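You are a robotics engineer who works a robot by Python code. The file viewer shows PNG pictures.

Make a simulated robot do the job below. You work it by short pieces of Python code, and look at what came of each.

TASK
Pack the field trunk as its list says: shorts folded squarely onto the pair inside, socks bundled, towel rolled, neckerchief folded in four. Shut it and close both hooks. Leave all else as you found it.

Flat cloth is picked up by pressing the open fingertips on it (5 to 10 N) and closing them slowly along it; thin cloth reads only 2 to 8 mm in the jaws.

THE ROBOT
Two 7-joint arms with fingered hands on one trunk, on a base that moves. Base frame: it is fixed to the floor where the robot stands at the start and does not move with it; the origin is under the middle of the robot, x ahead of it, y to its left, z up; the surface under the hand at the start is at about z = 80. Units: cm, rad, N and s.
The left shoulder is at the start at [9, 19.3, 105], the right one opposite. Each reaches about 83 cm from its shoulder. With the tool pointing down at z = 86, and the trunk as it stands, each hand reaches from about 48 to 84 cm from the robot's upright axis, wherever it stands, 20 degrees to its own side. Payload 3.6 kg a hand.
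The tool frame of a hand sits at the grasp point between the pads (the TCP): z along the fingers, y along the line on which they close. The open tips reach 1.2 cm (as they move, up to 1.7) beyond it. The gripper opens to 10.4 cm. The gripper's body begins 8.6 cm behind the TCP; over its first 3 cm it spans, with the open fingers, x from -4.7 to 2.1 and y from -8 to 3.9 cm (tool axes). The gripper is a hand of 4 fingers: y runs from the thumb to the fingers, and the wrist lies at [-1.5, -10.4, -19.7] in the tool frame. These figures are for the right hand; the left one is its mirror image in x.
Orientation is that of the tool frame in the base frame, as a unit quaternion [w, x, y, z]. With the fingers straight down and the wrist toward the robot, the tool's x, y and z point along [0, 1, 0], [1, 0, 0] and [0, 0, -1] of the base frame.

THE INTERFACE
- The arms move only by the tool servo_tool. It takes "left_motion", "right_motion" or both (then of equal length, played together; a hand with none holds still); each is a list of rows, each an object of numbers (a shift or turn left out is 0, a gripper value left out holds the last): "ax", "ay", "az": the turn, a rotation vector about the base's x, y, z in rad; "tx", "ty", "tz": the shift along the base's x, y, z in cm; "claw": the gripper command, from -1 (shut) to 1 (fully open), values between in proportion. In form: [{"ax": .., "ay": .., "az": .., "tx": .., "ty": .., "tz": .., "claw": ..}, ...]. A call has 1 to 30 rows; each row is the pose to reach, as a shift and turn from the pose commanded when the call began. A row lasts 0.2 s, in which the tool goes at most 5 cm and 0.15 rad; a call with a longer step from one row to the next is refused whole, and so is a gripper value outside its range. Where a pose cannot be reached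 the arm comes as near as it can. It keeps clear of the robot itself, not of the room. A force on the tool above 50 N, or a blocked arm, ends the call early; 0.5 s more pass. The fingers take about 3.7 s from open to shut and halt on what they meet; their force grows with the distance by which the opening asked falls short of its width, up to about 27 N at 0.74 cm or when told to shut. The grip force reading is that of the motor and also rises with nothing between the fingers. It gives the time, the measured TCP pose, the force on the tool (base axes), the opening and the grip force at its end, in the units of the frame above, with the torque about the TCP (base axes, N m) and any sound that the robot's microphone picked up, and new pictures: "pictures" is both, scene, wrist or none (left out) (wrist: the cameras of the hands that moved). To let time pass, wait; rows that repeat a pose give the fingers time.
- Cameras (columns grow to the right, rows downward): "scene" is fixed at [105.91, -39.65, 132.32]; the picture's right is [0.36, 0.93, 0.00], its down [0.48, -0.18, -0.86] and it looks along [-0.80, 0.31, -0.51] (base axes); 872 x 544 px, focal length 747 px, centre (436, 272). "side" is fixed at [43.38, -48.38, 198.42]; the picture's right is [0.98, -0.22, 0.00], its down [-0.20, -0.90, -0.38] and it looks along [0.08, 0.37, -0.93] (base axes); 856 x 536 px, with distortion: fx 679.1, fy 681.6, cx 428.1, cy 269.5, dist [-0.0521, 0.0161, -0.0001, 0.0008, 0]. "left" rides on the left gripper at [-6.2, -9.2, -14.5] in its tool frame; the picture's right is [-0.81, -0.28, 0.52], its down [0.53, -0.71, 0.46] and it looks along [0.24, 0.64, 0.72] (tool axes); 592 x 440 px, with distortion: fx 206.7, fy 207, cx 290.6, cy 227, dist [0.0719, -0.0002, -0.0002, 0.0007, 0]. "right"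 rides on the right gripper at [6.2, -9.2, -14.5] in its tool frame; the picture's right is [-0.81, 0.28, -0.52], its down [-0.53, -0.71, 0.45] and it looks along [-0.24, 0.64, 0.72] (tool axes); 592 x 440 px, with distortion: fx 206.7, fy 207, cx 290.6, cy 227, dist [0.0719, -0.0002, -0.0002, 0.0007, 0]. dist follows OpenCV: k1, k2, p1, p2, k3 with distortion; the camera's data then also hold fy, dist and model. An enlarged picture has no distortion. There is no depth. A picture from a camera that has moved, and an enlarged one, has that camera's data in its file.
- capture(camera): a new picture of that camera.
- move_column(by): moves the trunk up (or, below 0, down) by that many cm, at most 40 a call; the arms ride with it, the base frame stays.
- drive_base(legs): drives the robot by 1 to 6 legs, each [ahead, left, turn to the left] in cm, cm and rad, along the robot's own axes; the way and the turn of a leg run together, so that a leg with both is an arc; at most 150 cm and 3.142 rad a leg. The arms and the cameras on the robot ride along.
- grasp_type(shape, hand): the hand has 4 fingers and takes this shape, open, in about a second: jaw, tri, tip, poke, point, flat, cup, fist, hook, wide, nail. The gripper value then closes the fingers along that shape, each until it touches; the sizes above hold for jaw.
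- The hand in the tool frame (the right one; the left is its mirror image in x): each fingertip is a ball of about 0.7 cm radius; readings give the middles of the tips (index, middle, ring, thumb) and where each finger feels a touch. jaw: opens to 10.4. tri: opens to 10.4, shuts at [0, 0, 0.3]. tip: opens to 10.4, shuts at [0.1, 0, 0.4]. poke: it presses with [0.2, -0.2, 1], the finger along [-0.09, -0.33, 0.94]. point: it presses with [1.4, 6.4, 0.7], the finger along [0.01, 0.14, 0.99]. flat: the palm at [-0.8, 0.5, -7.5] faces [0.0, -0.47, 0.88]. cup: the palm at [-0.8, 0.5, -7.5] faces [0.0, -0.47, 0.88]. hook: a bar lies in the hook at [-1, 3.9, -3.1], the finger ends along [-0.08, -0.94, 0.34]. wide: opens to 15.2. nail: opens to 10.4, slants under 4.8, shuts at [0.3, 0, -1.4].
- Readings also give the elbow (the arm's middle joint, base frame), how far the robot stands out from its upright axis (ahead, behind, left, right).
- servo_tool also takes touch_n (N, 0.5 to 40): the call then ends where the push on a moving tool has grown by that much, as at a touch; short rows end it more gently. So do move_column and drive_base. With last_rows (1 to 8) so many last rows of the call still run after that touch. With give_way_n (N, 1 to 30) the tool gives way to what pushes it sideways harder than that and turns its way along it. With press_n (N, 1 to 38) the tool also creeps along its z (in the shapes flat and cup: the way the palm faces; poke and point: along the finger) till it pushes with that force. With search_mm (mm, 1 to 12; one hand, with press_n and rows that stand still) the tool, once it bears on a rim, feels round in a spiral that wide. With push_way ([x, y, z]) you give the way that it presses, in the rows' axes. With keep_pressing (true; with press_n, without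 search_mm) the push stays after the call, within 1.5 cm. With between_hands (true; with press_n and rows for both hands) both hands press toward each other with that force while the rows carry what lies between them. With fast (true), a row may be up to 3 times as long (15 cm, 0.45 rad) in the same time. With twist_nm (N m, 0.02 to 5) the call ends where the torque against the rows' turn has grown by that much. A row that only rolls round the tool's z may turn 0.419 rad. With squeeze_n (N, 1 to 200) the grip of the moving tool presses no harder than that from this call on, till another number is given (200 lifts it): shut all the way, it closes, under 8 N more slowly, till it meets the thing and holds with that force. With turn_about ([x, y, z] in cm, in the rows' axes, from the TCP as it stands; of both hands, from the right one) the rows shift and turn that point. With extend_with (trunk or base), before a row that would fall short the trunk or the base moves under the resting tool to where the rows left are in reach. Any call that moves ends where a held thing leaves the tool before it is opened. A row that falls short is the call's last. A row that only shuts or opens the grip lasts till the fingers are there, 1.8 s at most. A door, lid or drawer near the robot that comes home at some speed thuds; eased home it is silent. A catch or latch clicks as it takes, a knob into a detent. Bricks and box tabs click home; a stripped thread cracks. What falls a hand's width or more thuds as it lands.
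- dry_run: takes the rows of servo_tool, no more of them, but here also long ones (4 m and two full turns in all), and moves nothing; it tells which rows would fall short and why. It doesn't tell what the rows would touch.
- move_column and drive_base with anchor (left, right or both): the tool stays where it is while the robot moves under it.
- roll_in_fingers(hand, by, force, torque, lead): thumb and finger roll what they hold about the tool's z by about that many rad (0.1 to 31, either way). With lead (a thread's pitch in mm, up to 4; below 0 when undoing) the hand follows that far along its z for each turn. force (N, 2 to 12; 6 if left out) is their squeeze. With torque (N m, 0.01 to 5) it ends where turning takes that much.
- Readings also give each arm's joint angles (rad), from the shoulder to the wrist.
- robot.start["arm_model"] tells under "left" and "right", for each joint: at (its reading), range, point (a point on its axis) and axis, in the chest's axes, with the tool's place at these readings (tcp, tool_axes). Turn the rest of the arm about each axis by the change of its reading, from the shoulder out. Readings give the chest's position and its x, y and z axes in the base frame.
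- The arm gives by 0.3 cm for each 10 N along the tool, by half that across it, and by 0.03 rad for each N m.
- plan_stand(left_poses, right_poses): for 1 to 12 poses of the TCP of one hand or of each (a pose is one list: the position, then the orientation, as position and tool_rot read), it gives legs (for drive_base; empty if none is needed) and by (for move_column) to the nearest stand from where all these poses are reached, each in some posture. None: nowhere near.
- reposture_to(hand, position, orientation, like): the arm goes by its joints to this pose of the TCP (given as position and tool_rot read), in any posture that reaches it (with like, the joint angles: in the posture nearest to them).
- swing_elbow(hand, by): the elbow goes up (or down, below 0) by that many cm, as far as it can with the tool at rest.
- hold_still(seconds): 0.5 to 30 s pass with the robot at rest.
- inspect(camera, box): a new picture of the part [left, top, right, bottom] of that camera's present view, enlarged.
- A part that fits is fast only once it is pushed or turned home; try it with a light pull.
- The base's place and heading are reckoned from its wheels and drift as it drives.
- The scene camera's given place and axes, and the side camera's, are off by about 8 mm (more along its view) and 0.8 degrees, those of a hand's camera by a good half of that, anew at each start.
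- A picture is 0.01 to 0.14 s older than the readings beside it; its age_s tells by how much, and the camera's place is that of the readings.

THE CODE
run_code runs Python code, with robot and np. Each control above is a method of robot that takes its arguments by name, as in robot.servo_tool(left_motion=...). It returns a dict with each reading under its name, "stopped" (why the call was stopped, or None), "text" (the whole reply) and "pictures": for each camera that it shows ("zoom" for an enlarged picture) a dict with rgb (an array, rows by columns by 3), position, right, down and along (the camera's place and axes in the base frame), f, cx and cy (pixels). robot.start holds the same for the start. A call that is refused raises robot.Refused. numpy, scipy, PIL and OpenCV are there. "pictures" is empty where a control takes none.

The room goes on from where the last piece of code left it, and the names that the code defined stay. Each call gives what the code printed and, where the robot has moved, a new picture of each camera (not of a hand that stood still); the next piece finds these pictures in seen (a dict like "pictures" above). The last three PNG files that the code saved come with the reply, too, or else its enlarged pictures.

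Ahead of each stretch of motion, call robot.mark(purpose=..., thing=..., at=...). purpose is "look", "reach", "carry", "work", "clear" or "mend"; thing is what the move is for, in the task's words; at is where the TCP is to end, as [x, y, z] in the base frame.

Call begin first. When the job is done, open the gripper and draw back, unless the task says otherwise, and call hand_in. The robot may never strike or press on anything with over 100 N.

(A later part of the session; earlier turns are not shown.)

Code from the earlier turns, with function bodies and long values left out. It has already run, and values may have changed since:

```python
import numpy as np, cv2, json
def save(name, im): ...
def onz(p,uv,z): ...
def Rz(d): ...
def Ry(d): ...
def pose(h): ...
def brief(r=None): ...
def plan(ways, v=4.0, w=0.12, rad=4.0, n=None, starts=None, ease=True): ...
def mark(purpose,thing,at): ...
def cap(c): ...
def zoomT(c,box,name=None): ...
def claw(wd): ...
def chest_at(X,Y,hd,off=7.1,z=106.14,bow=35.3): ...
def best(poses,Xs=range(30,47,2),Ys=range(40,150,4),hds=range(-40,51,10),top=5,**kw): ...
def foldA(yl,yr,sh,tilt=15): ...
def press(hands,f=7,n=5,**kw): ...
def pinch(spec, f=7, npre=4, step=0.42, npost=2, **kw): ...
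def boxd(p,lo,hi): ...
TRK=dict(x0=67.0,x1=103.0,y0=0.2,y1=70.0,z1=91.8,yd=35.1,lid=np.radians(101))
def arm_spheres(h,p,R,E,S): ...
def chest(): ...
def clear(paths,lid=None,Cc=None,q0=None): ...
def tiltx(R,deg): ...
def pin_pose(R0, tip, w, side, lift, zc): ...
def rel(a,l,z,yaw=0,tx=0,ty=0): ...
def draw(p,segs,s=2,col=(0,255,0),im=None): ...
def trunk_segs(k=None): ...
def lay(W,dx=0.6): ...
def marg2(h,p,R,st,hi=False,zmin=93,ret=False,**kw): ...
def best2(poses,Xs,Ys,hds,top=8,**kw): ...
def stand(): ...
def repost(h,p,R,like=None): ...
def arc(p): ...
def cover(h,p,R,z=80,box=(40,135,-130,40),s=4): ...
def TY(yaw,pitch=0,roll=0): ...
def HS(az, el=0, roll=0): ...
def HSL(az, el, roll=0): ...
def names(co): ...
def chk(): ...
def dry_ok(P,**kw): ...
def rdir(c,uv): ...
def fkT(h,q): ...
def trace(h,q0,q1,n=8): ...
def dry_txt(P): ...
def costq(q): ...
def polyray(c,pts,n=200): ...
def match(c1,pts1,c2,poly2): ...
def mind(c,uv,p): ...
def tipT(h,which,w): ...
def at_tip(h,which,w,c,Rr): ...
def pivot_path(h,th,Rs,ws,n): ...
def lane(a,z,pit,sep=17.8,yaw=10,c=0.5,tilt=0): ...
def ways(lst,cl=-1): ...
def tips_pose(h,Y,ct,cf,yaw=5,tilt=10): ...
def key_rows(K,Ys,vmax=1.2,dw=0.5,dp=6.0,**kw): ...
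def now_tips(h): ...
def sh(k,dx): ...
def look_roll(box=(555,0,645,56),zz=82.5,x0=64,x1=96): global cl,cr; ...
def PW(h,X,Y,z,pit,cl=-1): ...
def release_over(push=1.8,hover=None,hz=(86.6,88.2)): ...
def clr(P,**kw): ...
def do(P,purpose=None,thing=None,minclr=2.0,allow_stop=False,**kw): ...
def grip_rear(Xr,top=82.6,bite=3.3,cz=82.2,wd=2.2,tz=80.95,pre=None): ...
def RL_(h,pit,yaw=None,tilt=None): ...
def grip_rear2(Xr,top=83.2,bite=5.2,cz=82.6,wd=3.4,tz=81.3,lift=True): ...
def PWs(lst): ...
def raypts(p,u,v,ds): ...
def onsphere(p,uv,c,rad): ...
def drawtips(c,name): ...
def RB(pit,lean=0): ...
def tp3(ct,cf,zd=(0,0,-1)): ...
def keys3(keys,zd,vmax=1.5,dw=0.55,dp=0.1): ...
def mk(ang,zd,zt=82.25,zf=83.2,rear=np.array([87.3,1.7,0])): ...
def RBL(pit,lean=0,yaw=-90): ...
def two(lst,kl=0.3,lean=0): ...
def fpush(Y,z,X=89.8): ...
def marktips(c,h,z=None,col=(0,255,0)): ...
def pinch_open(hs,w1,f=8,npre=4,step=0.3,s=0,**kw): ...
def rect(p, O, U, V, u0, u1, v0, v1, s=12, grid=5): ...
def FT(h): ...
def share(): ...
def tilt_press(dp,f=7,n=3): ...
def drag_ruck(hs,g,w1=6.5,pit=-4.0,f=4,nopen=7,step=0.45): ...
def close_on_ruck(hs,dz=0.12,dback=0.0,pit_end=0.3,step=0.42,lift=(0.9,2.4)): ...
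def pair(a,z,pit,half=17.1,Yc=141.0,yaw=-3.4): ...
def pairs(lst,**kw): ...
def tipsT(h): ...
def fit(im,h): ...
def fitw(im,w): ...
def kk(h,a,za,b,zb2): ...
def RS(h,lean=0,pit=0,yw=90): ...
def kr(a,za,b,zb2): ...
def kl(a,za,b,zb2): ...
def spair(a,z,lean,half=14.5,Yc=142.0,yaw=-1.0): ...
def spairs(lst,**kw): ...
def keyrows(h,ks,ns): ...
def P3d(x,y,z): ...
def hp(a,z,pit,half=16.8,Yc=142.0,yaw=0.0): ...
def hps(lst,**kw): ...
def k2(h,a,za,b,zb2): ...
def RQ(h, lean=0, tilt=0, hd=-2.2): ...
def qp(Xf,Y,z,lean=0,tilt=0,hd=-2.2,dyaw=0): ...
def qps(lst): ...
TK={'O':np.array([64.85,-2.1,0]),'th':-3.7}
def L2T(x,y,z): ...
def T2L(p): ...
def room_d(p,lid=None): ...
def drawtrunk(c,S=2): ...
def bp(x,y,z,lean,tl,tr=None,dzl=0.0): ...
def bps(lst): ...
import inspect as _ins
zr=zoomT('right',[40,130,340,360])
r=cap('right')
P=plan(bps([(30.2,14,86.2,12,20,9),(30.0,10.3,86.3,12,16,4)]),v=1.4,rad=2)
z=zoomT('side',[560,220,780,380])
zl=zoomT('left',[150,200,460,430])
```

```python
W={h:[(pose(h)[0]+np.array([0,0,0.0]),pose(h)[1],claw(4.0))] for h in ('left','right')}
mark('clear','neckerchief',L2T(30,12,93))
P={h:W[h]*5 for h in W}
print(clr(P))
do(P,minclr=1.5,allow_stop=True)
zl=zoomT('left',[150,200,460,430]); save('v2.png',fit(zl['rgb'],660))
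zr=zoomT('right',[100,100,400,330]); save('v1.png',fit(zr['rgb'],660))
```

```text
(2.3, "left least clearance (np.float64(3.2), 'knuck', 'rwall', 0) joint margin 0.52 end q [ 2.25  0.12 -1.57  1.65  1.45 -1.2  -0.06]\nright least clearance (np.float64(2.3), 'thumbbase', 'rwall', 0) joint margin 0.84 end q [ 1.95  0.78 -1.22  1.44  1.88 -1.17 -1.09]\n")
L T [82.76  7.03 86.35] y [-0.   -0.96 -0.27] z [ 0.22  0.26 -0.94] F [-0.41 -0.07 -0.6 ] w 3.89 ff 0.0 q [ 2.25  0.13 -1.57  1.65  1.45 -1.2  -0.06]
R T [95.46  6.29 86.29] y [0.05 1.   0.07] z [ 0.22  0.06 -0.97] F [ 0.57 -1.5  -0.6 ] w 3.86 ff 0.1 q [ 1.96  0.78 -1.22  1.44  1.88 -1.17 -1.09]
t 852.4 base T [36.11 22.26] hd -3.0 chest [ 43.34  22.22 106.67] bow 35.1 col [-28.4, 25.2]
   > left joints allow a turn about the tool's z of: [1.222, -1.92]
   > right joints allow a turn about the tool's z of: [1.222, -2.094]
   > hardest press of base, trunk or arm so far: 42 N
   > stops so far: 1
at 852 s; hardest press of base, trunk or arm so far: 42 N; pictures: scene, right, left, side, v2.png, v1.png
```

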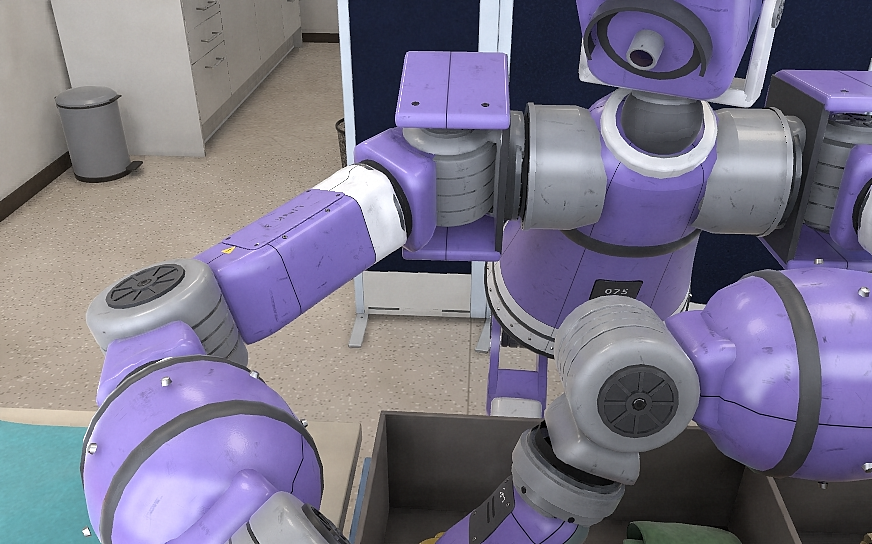

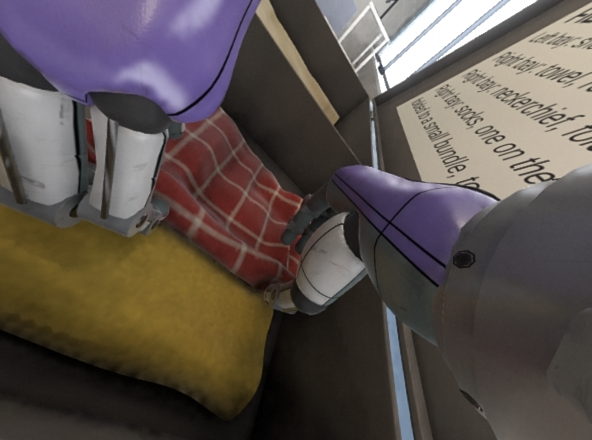

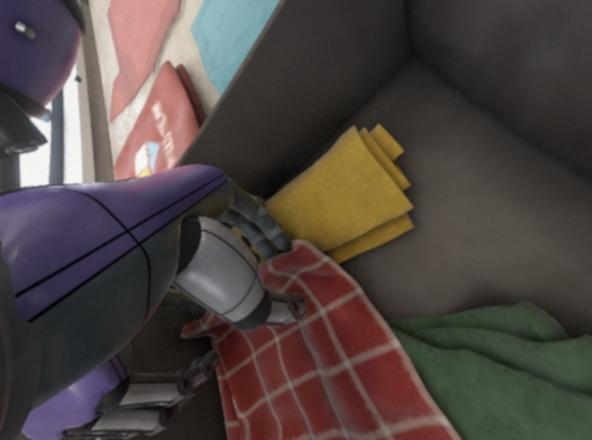

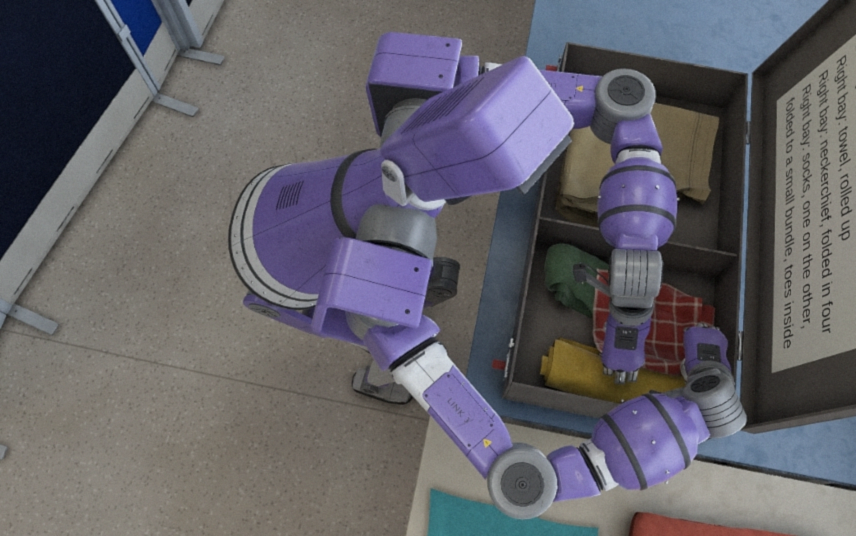

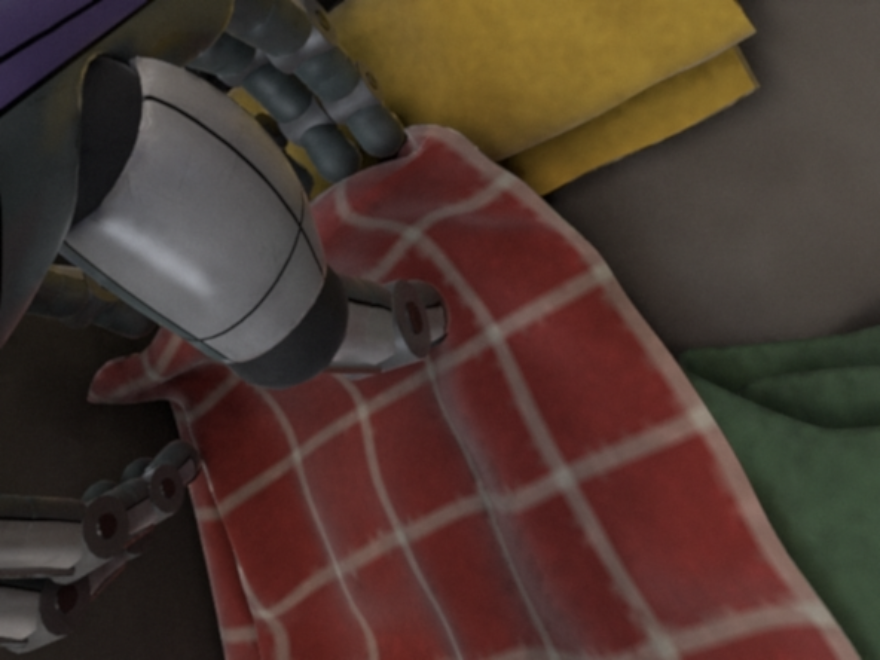

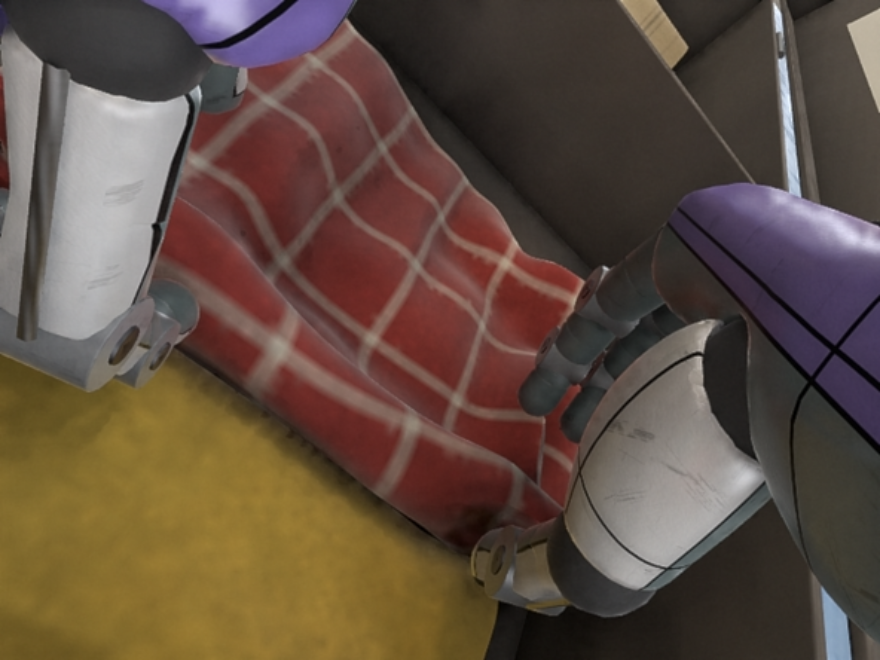

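```python
def bpc(x,y,z,lean,tl,tr,c):
    a,b=bp(x,y,z,lean,tl,tr); return (a[0],a[1],c),(b[0],b[1],c)
W=[bpc(30.0,10.8,89.5,12,16,4,claw(4)),bpc(30.0,17,93,10,14,4,claw(4))]
P=plan({'left':[w[0] for w in W],'right':[w[1] for w in W]},v=2.0,rad=2)
print(clr(P)); print(dry_txt(P))
do(P,'clear','neckerchief',minclr=1.9,allow_stop=True)
z=zoomT('side',[560,220,780,400]); save('v1.png',z['rgb'])
```

```text
(2.6, "left least clearance (np.float64(3.5), 'knuck', 'rwall', 0) joint margin 0.53 end q [ 2.32  0.34 -1.45  1.77  1.62 -1.29 -0.16]\nright least clearance (np.float64(2.6), 'thumbbase', 'rwall', 0) joint margin 0.77 end q [ 2.1   0.62 -1.23  1.39  1.87 -1.24 -0.89]\n")
dry: every row is in reach
L T [83.13 13.79 93.01] y [-0.02 -0.97 -0.24] z [ 0.18  0.23 -0.95] F [-0.18 -0.08 -0.9 ] w 3.89 ff 0.0 q [ 2.33  0.34 -1.45  1.77  1.62 -1.29 -0.15]
R T [95.82 12.94 92.98] y [0.06 1.   0.06] z [ 0.17  0.05 -0.98] F [ 1.02 -1.52 -0.6 ] w 3.86 ff 0.1 q [ 2.12  0.61 -1.24  1.39  1.87 -1.24 -0.88]
t 854.5 base T [36.11 22.26] hd -3.0 chest [ 43.34  22.22 106.65] bow 35.1 col [-28.4, 25.2]
   > left joints allow a turn about the tool's z of: [1.396, -2.443]
   > right joints allow a turn about the tool's z of: [1.222, -1.222]
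   > hardest press of base, trunk or arm so far: 42 N
   > stops so far: 1
at 854 s; hardest press of base, trunk or arm so far: 42 N; pictures: scene, right, left, side, v1.png
```

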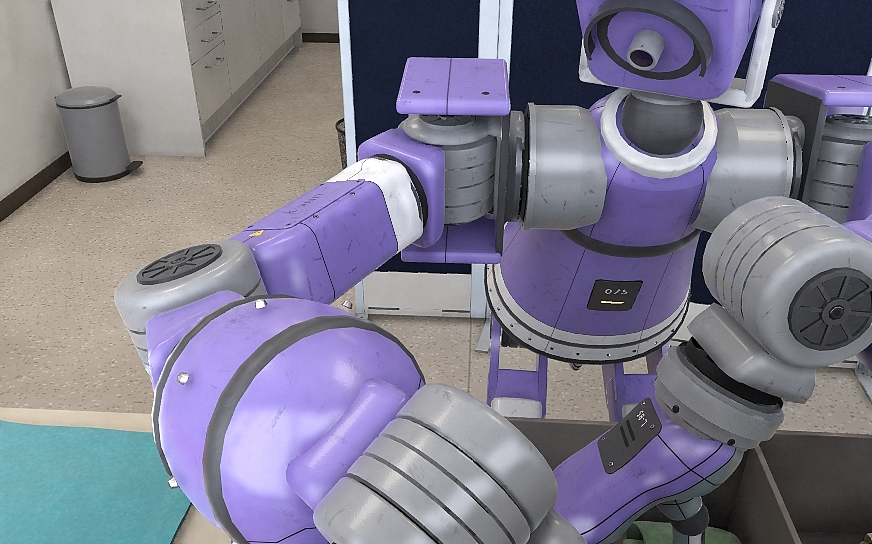

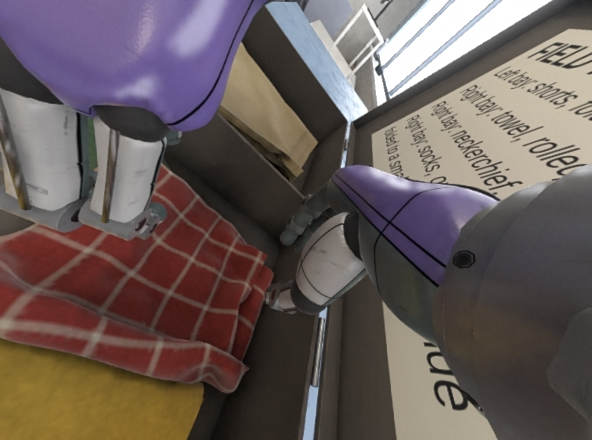

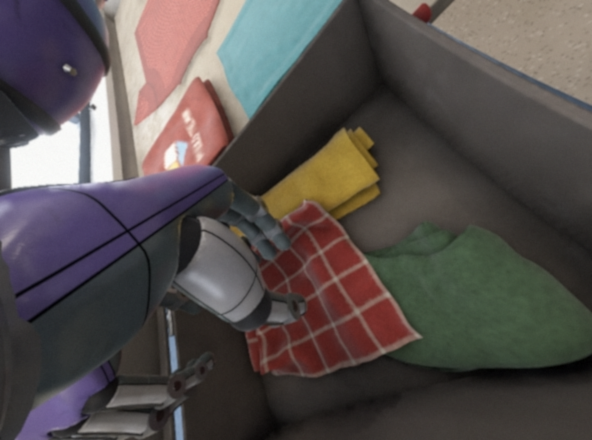

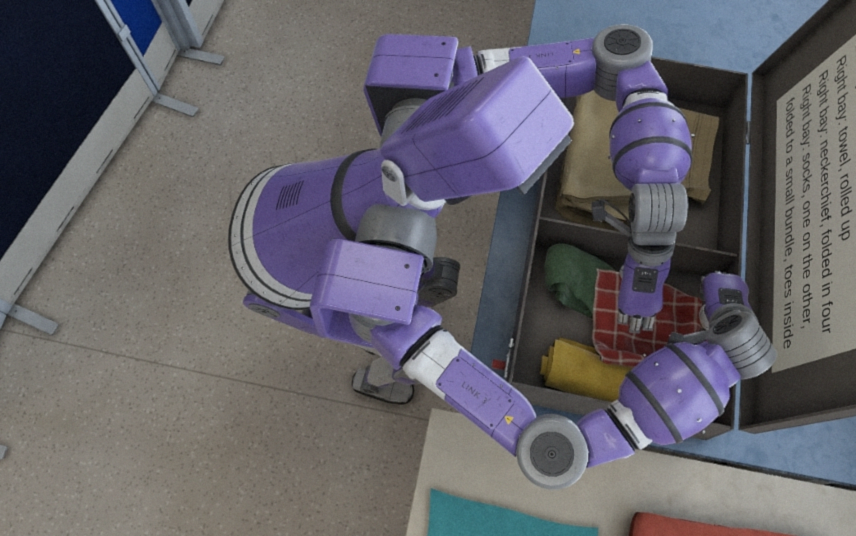

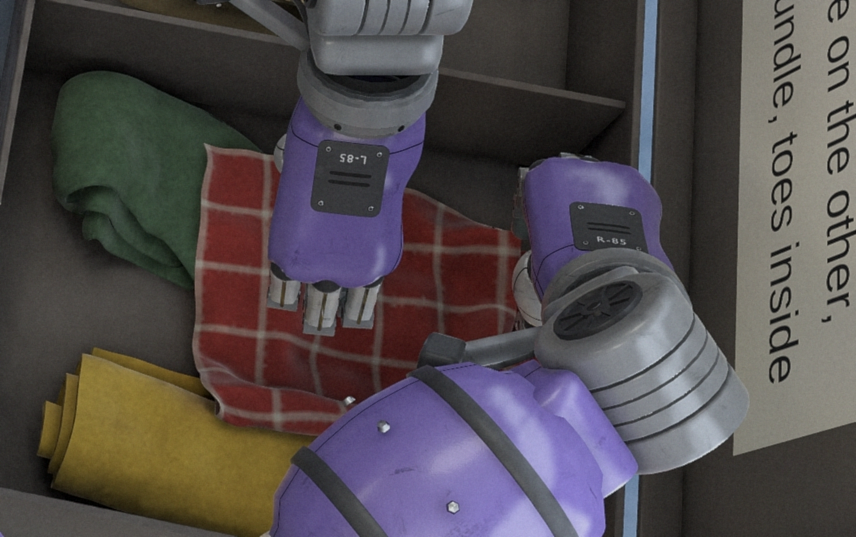

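```python
zl=zoomT('left',[200,170,480,400]); save('v2.png',fit(zl['rgb'],700))
zr=zoomT('right',[0,150,330,420]); save('v1.png',fit(zr['rgb'],700))
l=cap('left'); r=cap('right')
O=L2T(0,0,82.0); U=L2T(0,-1,82.0)-O; V=L2T(-1,0,82.0)-O
```

```text
at 854 s; hardest press of base, trunk or arm so far: 42 N; pictures: v2.png, v1.png
```

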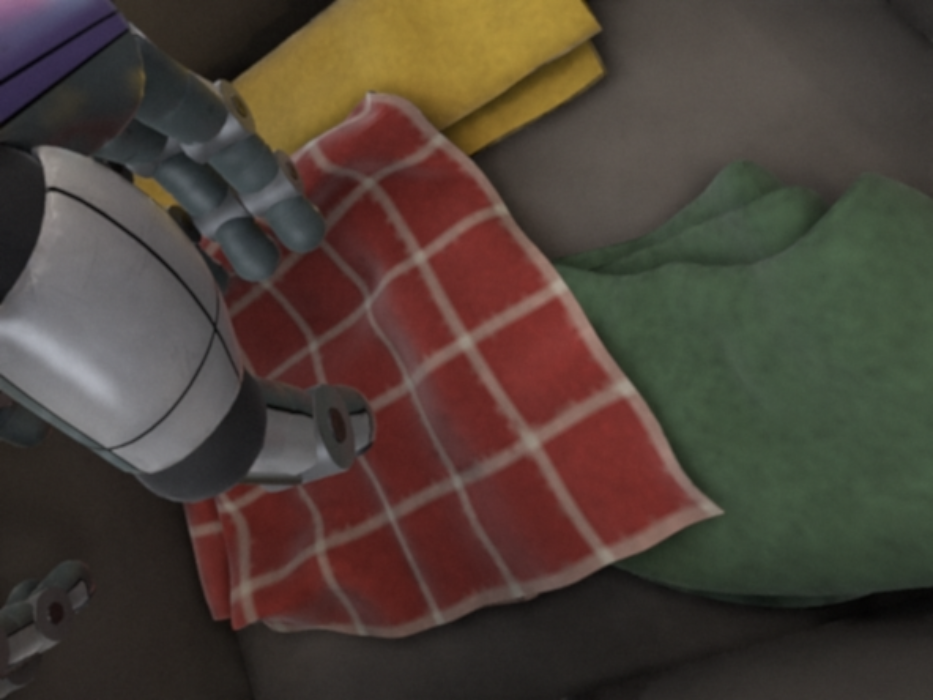

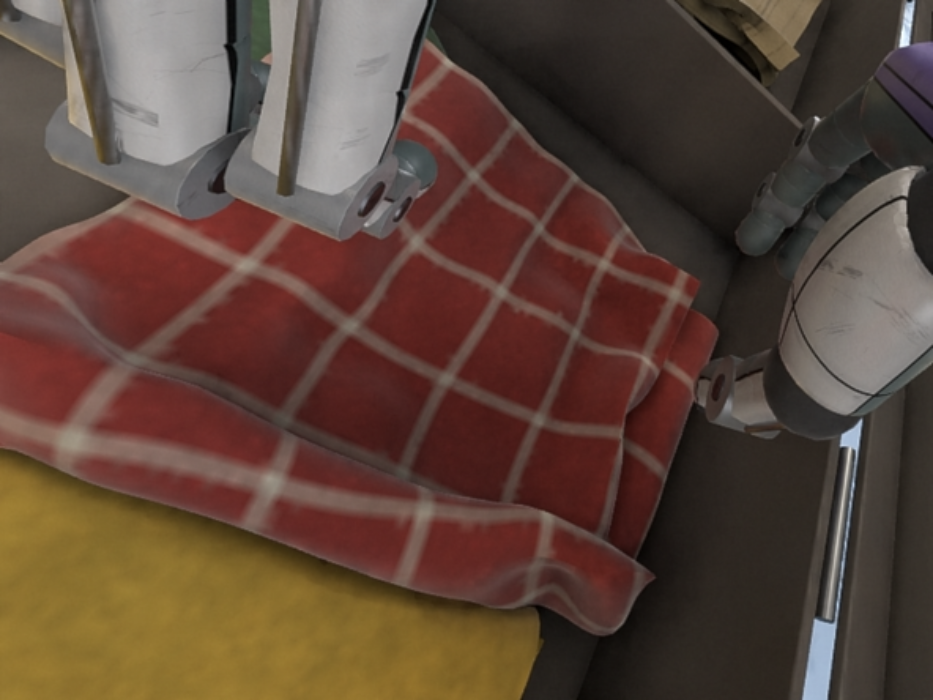

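```python
def locmap(p,z,x0=0,x1=37,y0=0,y1=32,s=20):
    O=L2T(0,0,z); U=L2T(0,-1,z)-O; V=L2T(1,0,z)-O
    return rect(p,O,U,V,-y1,-y0,x0,x1,s)
sd=zoomT('side',[560,220,780,400])
a=locmap(l,81.6); b=locmap(r,81.6)
save('v1.png',np.hstack([a,b]))
# side camera: fixed coords
def sideloc(p,z,x0=0,x1=37,y0=0,y1=32,s=20):
    O=np.array([67.1,0.2,z]); return rect(p,O,np.array([0,-1,0.]),np.array([1.,0,0]),-y1,-y0,x0,x1,s)
save('v2.png',np.hstack([sideloc(sd,81.6),sideloc(sd,84.5)]))
```

```text
at 854 s; hardest press of base, trunk or arm so far: 42 N; pictures: v1.png, v2.png
```

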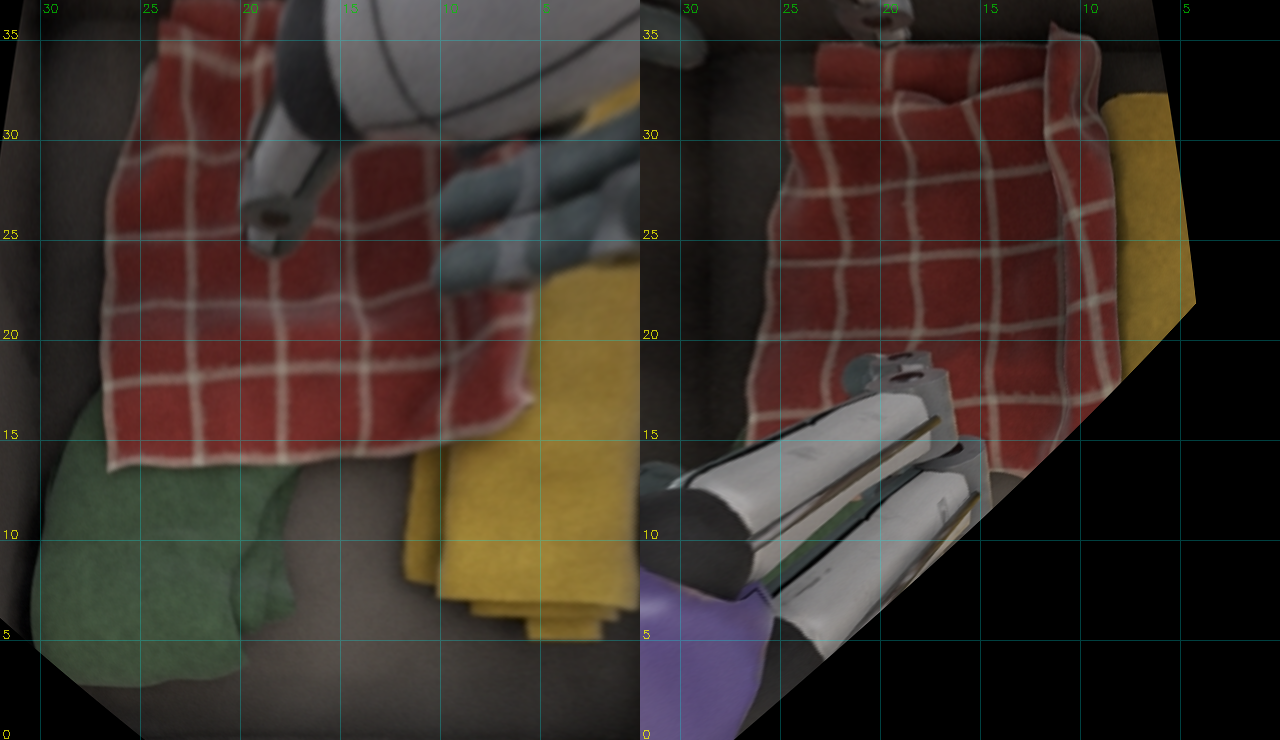

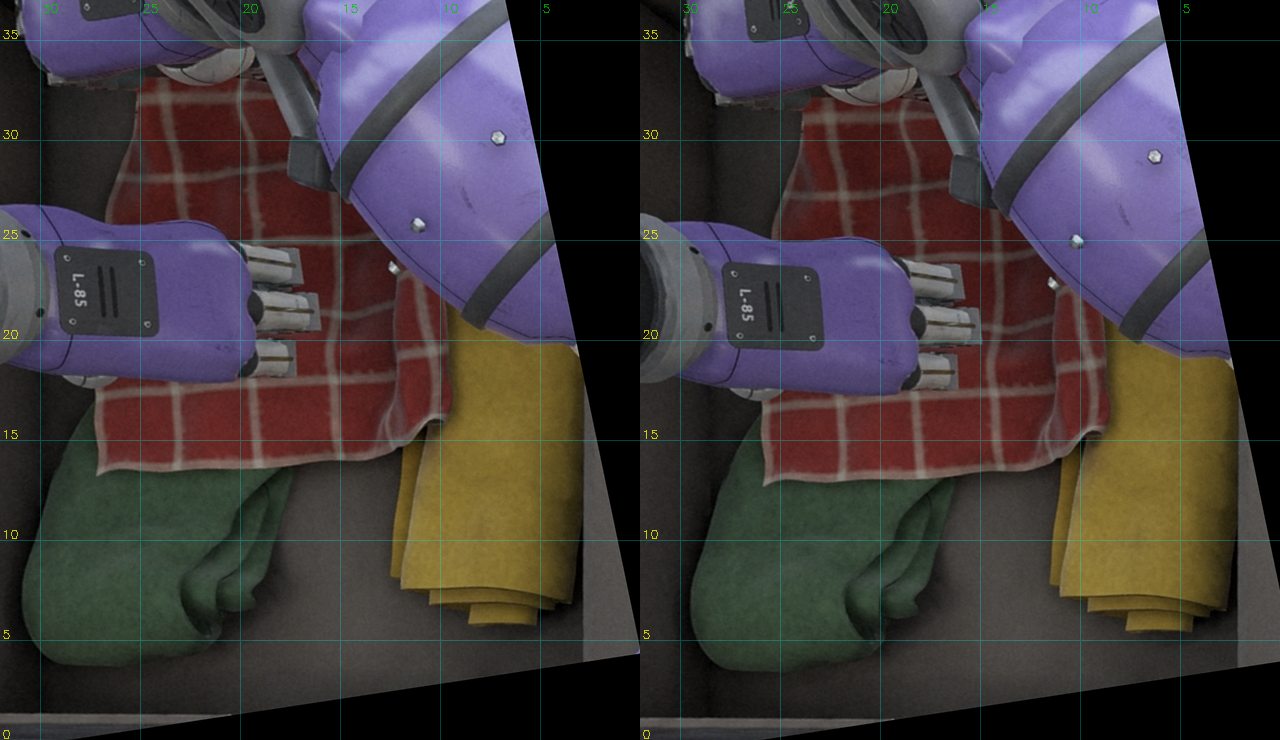

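```python
RL=RQ('left',4,20,TK['th'])
Rpark=RQ('right',55,0,-3)
ways={'left':[(L2T(17.8,18.5,92.3),RQ('left',9,15,TK['th']),claw(1.5)),(L2T(21.5,20.6,88),RQ('left',6,18,TK['th']),claw(1.5)),(L2T(23.0,20.9,84.0),RL,claw(1.5))],
      'right':[(L2T(28.5,11,101),RQ('right',22,4,-3),claw(4)),(L2T(24,0,106),RQ('right',38,0,-3),claw(4)),(L2T(18,-13,106),Rpark,claw(4))]}
P=plan(ways,v=3.2,w=0.11,rad=4)
print(len(P['left'])); print(clr(P)); print(dry_txt(P))
for i in range(0,len(P['left']),2): print(np.round(T2L(P['left'][i][0]),1),np.round(T2L(P['right'][i][0]),1))
```

```text
14
(4.8, "left least clearance (np.float64(4.8), 'thumbbase', 'div', 13) joint margin 0.64 end q [ 2.18  0.31 -1.55  1.49  1.62 -1.29 -0.42]\nright least clearance (np.float64(5.2), 'knuck', 'lid', 0) joint margin 0.56 end q [ 2.07  1.74 -1.03  1.95  2.29 -0.98 -1.73]\n")
dry: every row is in reach
[17.3 17.2 92.9] [29.8 16.3 93.9]
[17.6 18.1 92.5] [29.  13.  98.3]
[18.6 18.9 91.4] [ 27.5   8.6 102. ]
[20.3 19.9 89.3] [ 25.4   3.4 104.4]
[21.6 20.5 87.6] [ 23.1  -2.  105.9]
[22.4 20.8 85.7] [ 20.5  -7.5 106. ]
[22.9 20.9 84.3] [ 18.4 -12.2 106. ]
at 854 s; hardest press of base, trunk or arm so far: 42 N; pictures: scene, side
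```

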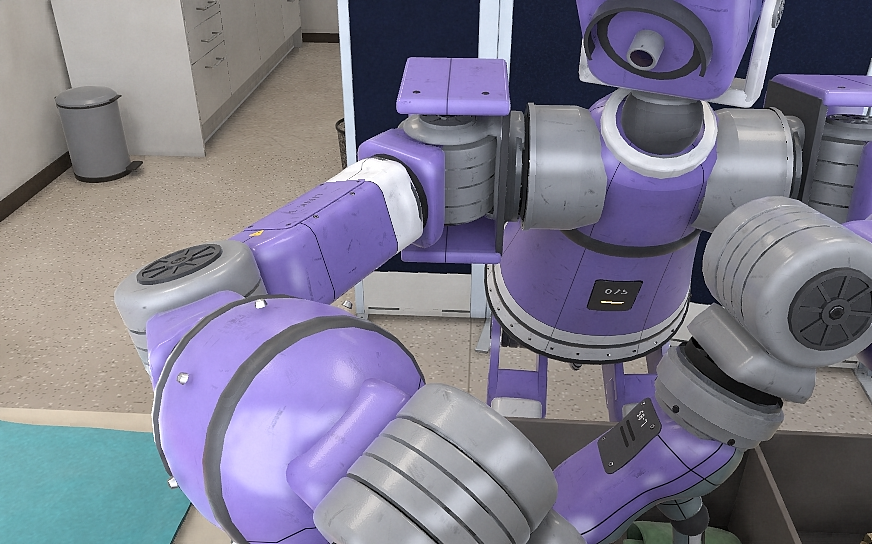

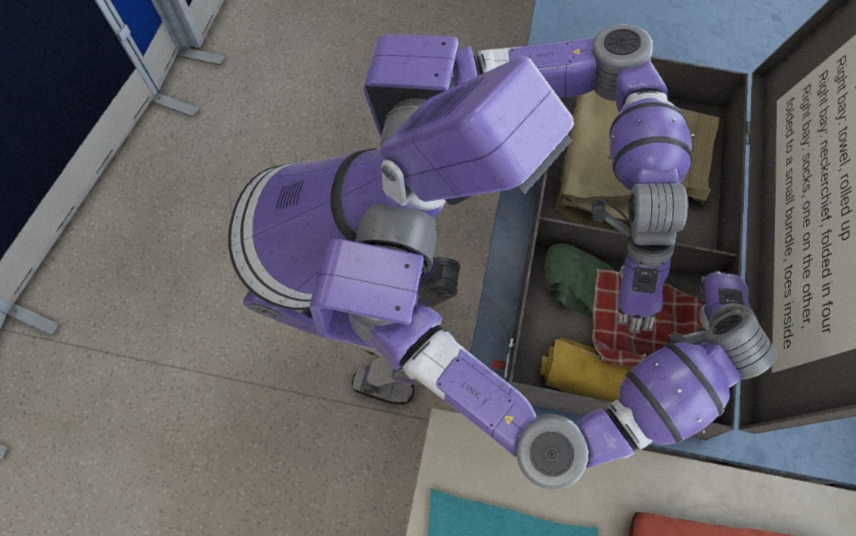

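```python
for yaw,pit in [(45,30),(40,40),(60,30),(30,45)]:
    Rpark=Rz(-3)@Ry(-pit)@TY(yaw,0)
    ways['right']=[(L2T(28.5,11,101),Rz(-3)@Ry(-16)@TY(80,0),claw(4)),(L2T(25,0,105),Rz(-3)@Ry(-(16+pit)/2)@TY((80+yaw)/2,0),claw(4)),(L2T(22,-13,104),Rpark,claw(4))]
    P=plan(ways,v=3.2,w=0.11,rad=4)
    print(yaw,pit,len(P['left'])); print(clr(P)[1])
```

```text
45 30 14
left least clearance (np.float64(4.8), 'thumbbase', 'div', 13) joint margin 0.64 end q [ 2.18  0.31 -1.55  1.49  1.62 -1.29 -0.42]
right least clearance (np.float64(5.0), 'knuck', 'lid', 0) joint margin 0.61 end q [ 2.14  1.6  -1.12  1.9   1.92 -0.9  -0.63]

40 40 14
left least clearance (np.float64(4.8), 'thumbbase', 'div', 13) joint margin 0.64 end q [ 2.18  0.31 -1.55  1.49  1.62 -1.29 -0.42]
right least clearance (np.float64(5.0), 'knuck', 'lid', 0) joint margin 0.47 end q [ 2.08  1.73 -1.17  2.04  1.88 -0.58 -0.61]

60 30 14
left least clearance (np.float64(4.8), 'thumbbase', 'div', 13) joint margin 0.64 end q [ 2.18  0.31 -1.55  1.49  1.62 -1.29 -0.42]
right least clearance (np.float64(5.0), 'knuck', 'lid', 0) joint margin 0.71 end q [ 2.13  1.53 -1.07  1.78  2.05 -1.08 -0.95]

30 45 15
left least clearance (np.float64(4.8), 'thumbbase', 'div', 14) joint margin 0.64 end q [ 2.18  0.31 -1.55  1.49  1.62 -1.29 -0.42]
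right least clearance (np.float64(5.1), 'knuck', 'lid', 0) joint margin 0.37 end q [ 2.06  1.8  -1.23  2.15  1.58 -0.36 -0.24]
at 854 s; hardest press of base, trunk or arm so far: 42 N; pictures: none, as the robot has not moved
```

```python
for pos,yaw,pit in [((26,-11,100),60,25),((28,-11,102),60,30),((28,-11,98),45,30),((30,-12,100),45,35),((24,-11,98),60,20)]:
    Rpark=Rz(-3)@Ry(-pit)@TY(yaw,0)
    ways['right']=[(L2T(28.5,11,100),Rz(-3)@Ry(-15)@TY(82,0),claw(4)),(L2T(27.5,0,102),Rz(-3)@Ry(-(15+pit)/2)@TY((82+yaw)/2,0),claw(4)),(L2T(*pos),Rpark,claw(4))]
    P=plan(ways,v=3.2,w=0.11,rad=4)
    print(pos,yaw,pit,len(P['left'])); print(clr(P)[1].split('\n')[1])
```

```text
(26, -11, 100) 60 25 12
right least clearance (np.float64(5.1), 'knuck', 'lid', 0) joint margin 0.73 end q [ 2.08  1.38 -1.11  1.68  1.96 -1.07 -0.91]
(28, -11, 102) 60 30 12
right least clearance (np.float64(5.1), 'knuck', 'lid', 0) joint margin 0.73 end q [ 2.09  1.35 -1.08  1.64  1.95 -1.03 -0.95]
(28, -11, 98) 45 30 12
right least clearance (np.float64(5.1), 'knuck', 'lid', 0) joint margin 0.7 end q [ 2.    1.45 -1.16  1.81  1.8  -0.74 -0.64]
(30, -12, 100) 45 35 13
right least clearance (np.float64(5.0), 'knuck', 'lid', 0) joint margin 0.71 end q [ 2.    1.43 -1.14  1.75  1.83 -0.69 -0.72]
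(24, -11, 98) 60 20 13
right least clearance (np.float64(5.0), 'knuck', 'lid', 0) joint margin 0.72 end q [ 2.07  1.41 -1.13  1.71  1.98 -1.11 -0.87]
at 854 s; hardest press of base, trunk or arm so far: 42 N; pictures: none, as the robot has not moved
```

```python
Rpark=Rz(-3)@Ry(-30)@TY(55,0)
ways['right']=[(L2T(28.5,11,100),Rz(-3)@Ry(-15)@TY(82,0),claw(4)),(L2T(27.5,0,102.5),Rz(-3)@Ry(-22)@TY(69,0),claw(4)),(L2T(28,-12,102),Rpark,claw(4))]
P=plan(ways,v=3.2,w=0.11,rad=4)
do(P,'reach','neckerchief',squeeze_n=200)
print([np.round(T2L(t),1) for t in tipsT('left')])
z=zoomT('side',[560,220,780,400]); save('v1.png',z['rgb'])
```

```text
L T [89.23 17.24 83.97] y [-0.04 -0.94 -0.34] z [ 0.09  0.33 -0.94] F [ 0.09  0.04 -0.9 ] w 1.34 ff 0.1 q [ 2.17  0.31 -1.54  1.49  1.62 -1.3  -0.43]
R T [ 92.09 -15.94 102.08] y [0.53 0.8  0.29] z [ 0.5  -0.02 -0.86] F [ 0.54 -1.18 -0.1 ] w 3.86 ff 0.0 q [ 2.04  1.37 -1.05  1.65  1.94 -0.99 -0.9 ]
t 857.6 base T [36.11 22.26] hd -3.0 chest [ 43.32  22.22 106.76] bow 35.0 col [-28.4, 25.2]
   > left joints allow a turn about the tool's z of: [1.222, -2.793]
   > right joints allow a turn about the tool's z of: [3.316, -2.443]
   > hardest press of base, trunk or arm so far: 42 N
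   > stops so far: 1
[array([23.1, 22.4, 84.3]), array([23.4, 19.7, 83.2])]
at 858 s; hardest press of base, trunk or arm so far: 42 N; pictures: scene, right, left, side, v1.png
```

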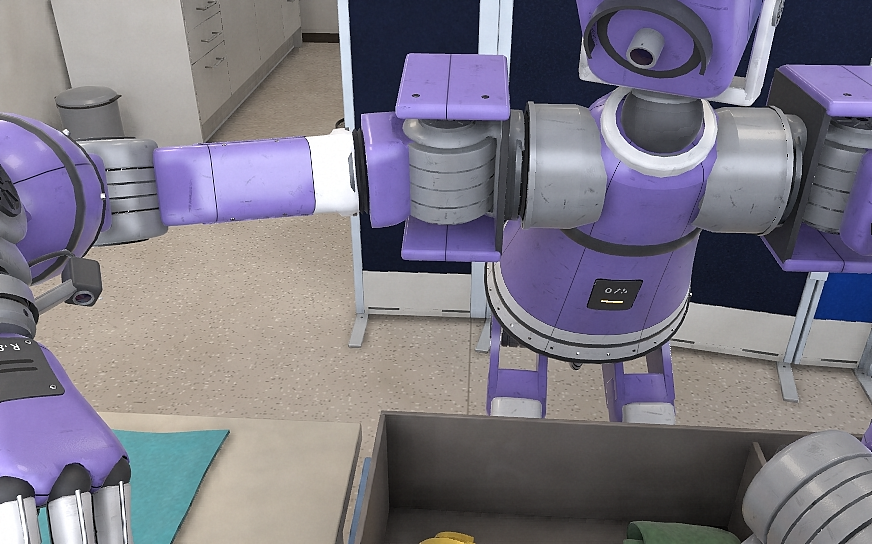

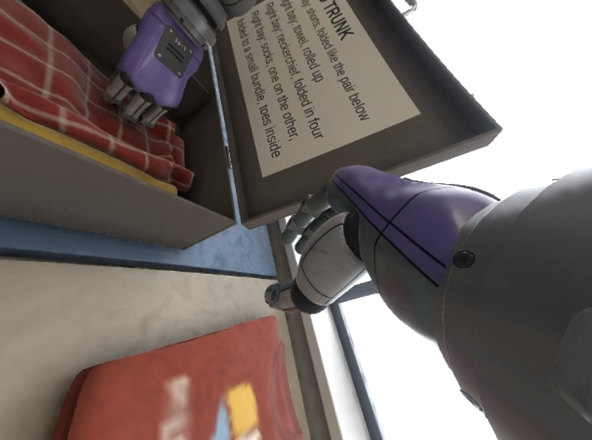

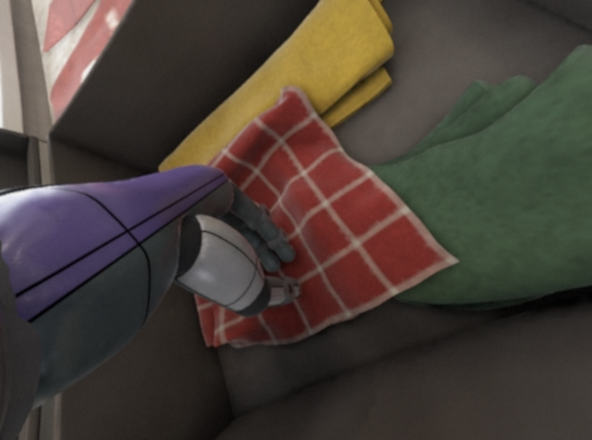

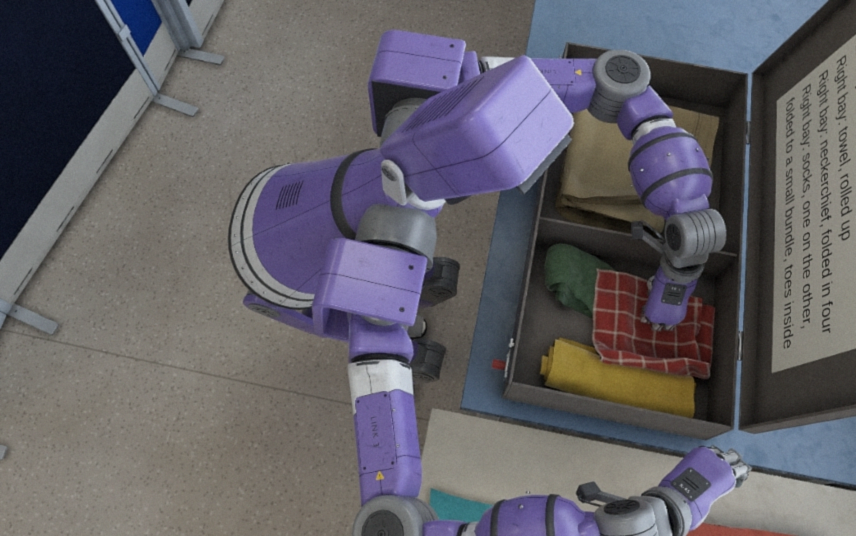

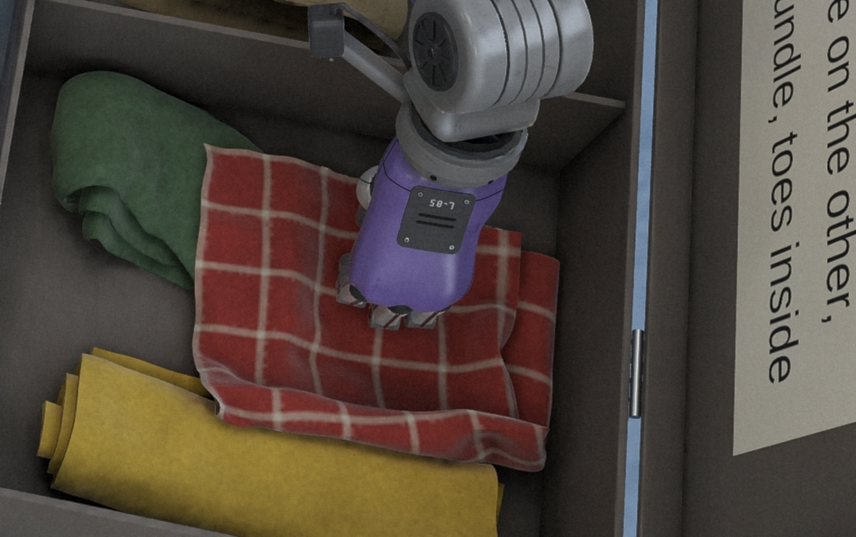

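```python
p0,R0=pose('left')
mark('work','neckerchief',L2T(23.0,24.3,82.6))
P={'left':[(p0+np.array([0,0,-0.5*(i+1)]),R0,None) for i in range(5)]}
do(P,minclr=None,touch_n=3)
print([np.round(T2L(t),1) for t in tipsT('left')])
p0,R0=pose('left'); d=L2T(0,1,0)-L2T(0,0,0)
P={'left':[(p0+d*s,R0,None) for s in (0.3,0.8,1.4,2.0,2.6,3.1,3.4)]}
print(clr(P))
do(P,minclr=None,allow_stop=True,press_n=4,push_way=[0,0,-1])
print([np.round(T2L(t),1) for t in tipsT('left')])
z=zoomT('side',[560,220,780,400]); save('v1.png',z['rgb'])
```

```text
STOPPED: stopped in row 5 (left hand): the force on the tool changed by as much as was asked; the commanded pose now lies on the row's line, as far along as the tool got
L T [89.2  17.18 82.72] y [-0.04 -0.94 -0.34] z [ 0.09  0.33 -0.94] F [-0.04  0.09  1.7 ] w 1.37 ff 0.1 q [ 2.15  0.31 -1.54  1.48  1.59 -1.28 -0.43]
R T [ 92.08 -15.91 102.09] y [0.53 0.8  0.29] z [ 0.5  -0.02 -0.86] F [ 0.4  -1.36 -0.2 ] w 3.86 ff 0.1 q [ 2.04  1.37 -1.05  1.65  1.94 -0.99 -0.89]
t 859.0 base T [36.11 22.26] hd -3.0 chest [ 43.3   22.22 106.76] bow 35.0 col [-28.5, 25.1]
   > left joints allow a turn about the tool's z of: [1.222, -2.793]
   > hardest press of base, trunk or arm so far: 42 N
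   > stops so far: 1
   > stopped in row 5 (left hand): the force on the tool changed by as much as was asked; the commanded pose now lies on the row's line, as far along as the tool got
[array([23.1, 22.4, 83. ]), array([23.4, 19.7, 81.9])]
(1.4, "left least clearance (np.float64(1.4), 'thumbbase', 'div', 6) joint margin 0.72 end q [ 2.14  0.41 -1.54  1.55  1.6  -1.28 -0.47]\n")
L T [89.38 20.59 82.74] y [-0.04 -0.94 -0.34] z [ 0.09  0.33 -0.94] F [-0.   -1.21  4.1 ] w 1.51 ff 0.2 q [ 2.14  0.41 -1.53  1.55  1.6  -1.29 -0.47]
R T [ 92.07 -15.93 102.08] y [0.53 0.8  0.29] z [ 0.5  -0.02 -0.86] F [ 0.35 -1.27 -0.3 ] w 3.86 ff 0.1 q [ 2.04  1.37 -1.05  1.65  1.94 -0.99 -0.89]
t 860.9 base T [36.11 22.26] hd -3.0 chest [ 43.3   22.22 106.76] bow 35.0 col [-28.5, 25.1]
   > left joints allow a turn about the tool's z of: [1.396, -3.316]
   > hardest press of base, trunk or arm so far: 42 N
   > stops so far: 1
[array([23.1, 25.8, 83. ]), array([23.3, 23. , 81.9])]
at 861 s; hardest press of base, trunk or arm so far: 42 N; pictures: scene, left, side, v1.png
```

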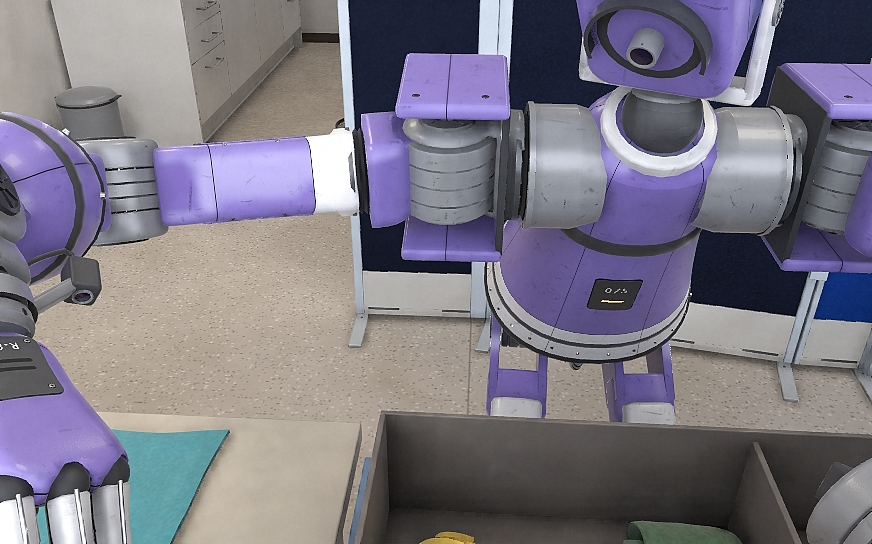

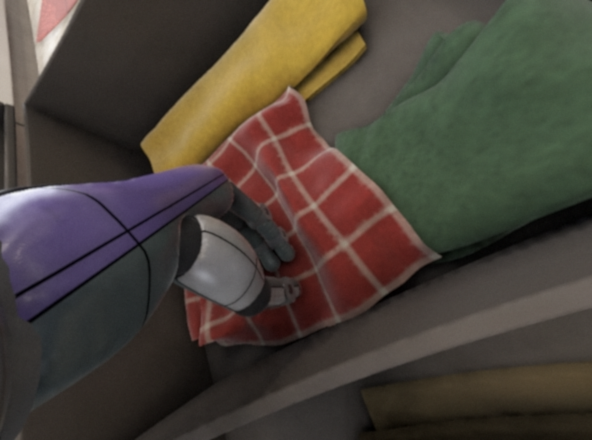

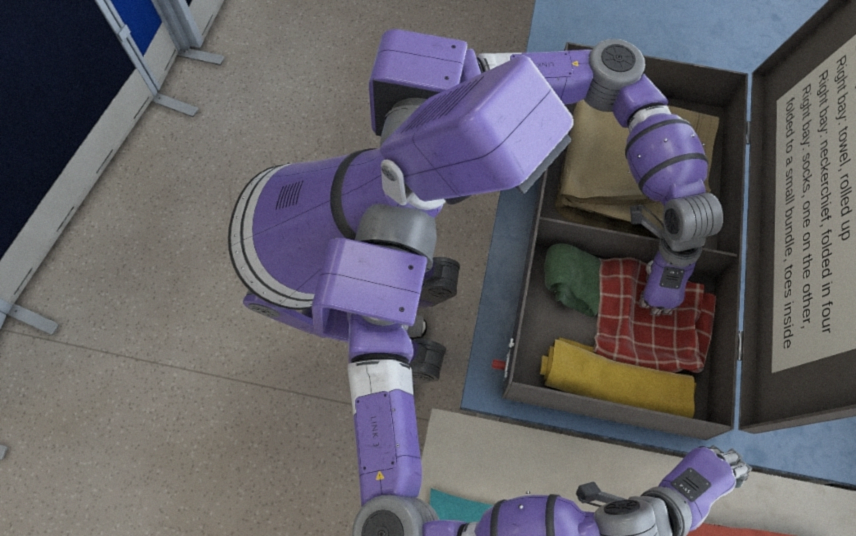

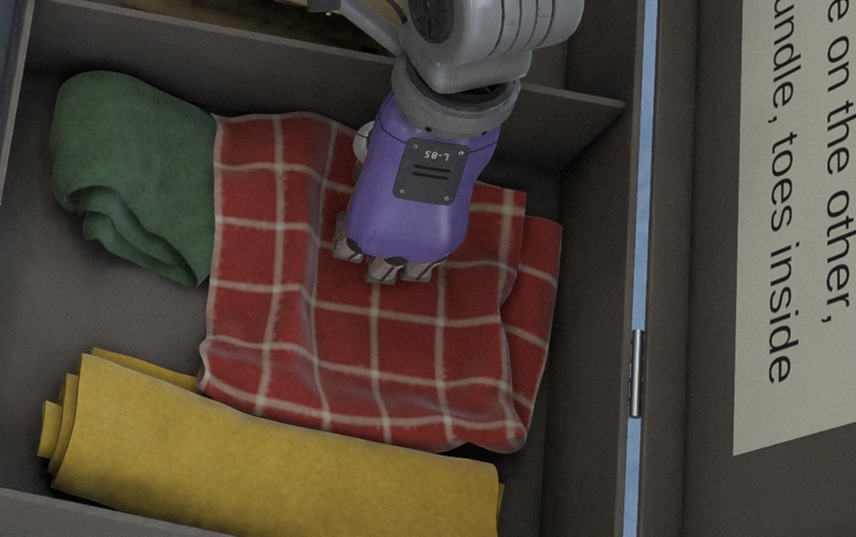

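```python
r2=cap('right')
zr=zoomT('right',[360,0,520,150]); save('v1.png',fit(zr['rgb'],600))
save('v2.png',fit(r['rgb'],660))
print(TRK); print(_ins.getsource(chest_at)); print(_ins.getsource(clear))
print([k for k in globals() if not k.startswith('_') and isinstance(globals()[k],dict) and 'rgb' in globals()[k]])
```

```text
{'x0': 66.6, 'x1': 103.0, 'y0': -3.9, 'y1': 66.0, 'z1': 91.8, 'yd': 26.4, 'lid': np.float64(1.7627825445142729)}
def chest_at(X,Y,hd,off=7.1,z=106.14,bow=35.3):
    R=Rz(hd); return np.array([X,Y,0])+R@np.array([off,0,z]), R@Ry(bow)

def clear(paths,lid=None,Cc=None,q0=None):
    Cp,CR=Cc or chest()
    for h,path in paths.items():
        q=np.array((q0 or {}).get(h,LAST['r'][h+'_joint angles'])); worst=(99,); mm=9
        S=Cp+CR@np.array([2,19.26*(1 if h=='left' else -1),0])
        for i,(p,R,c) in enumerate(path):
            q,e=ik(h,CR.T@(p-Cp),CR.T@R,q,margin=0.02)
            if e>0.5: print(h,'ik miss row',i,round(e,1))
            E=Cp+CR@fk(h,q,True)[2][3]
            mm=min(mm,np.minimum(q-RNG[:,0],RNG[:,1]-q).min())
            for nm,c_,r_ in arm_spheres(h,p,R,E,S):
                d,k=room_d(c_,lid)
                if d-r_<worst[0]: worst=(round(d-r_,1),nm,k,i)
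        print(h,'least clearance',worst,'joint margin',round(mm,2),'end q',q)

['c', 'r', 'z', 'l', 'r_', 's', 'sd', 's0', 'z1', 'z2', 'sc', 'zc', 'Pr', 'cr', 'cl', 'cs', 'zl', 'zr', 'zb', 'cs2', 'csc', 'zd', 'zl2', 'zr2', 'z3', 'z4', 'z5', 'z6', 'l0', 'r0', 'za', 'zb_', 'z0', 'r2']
at 861 s; hardest press of base, trunk or arm so far: 42 N; pictures: v1.png, v2.png
```

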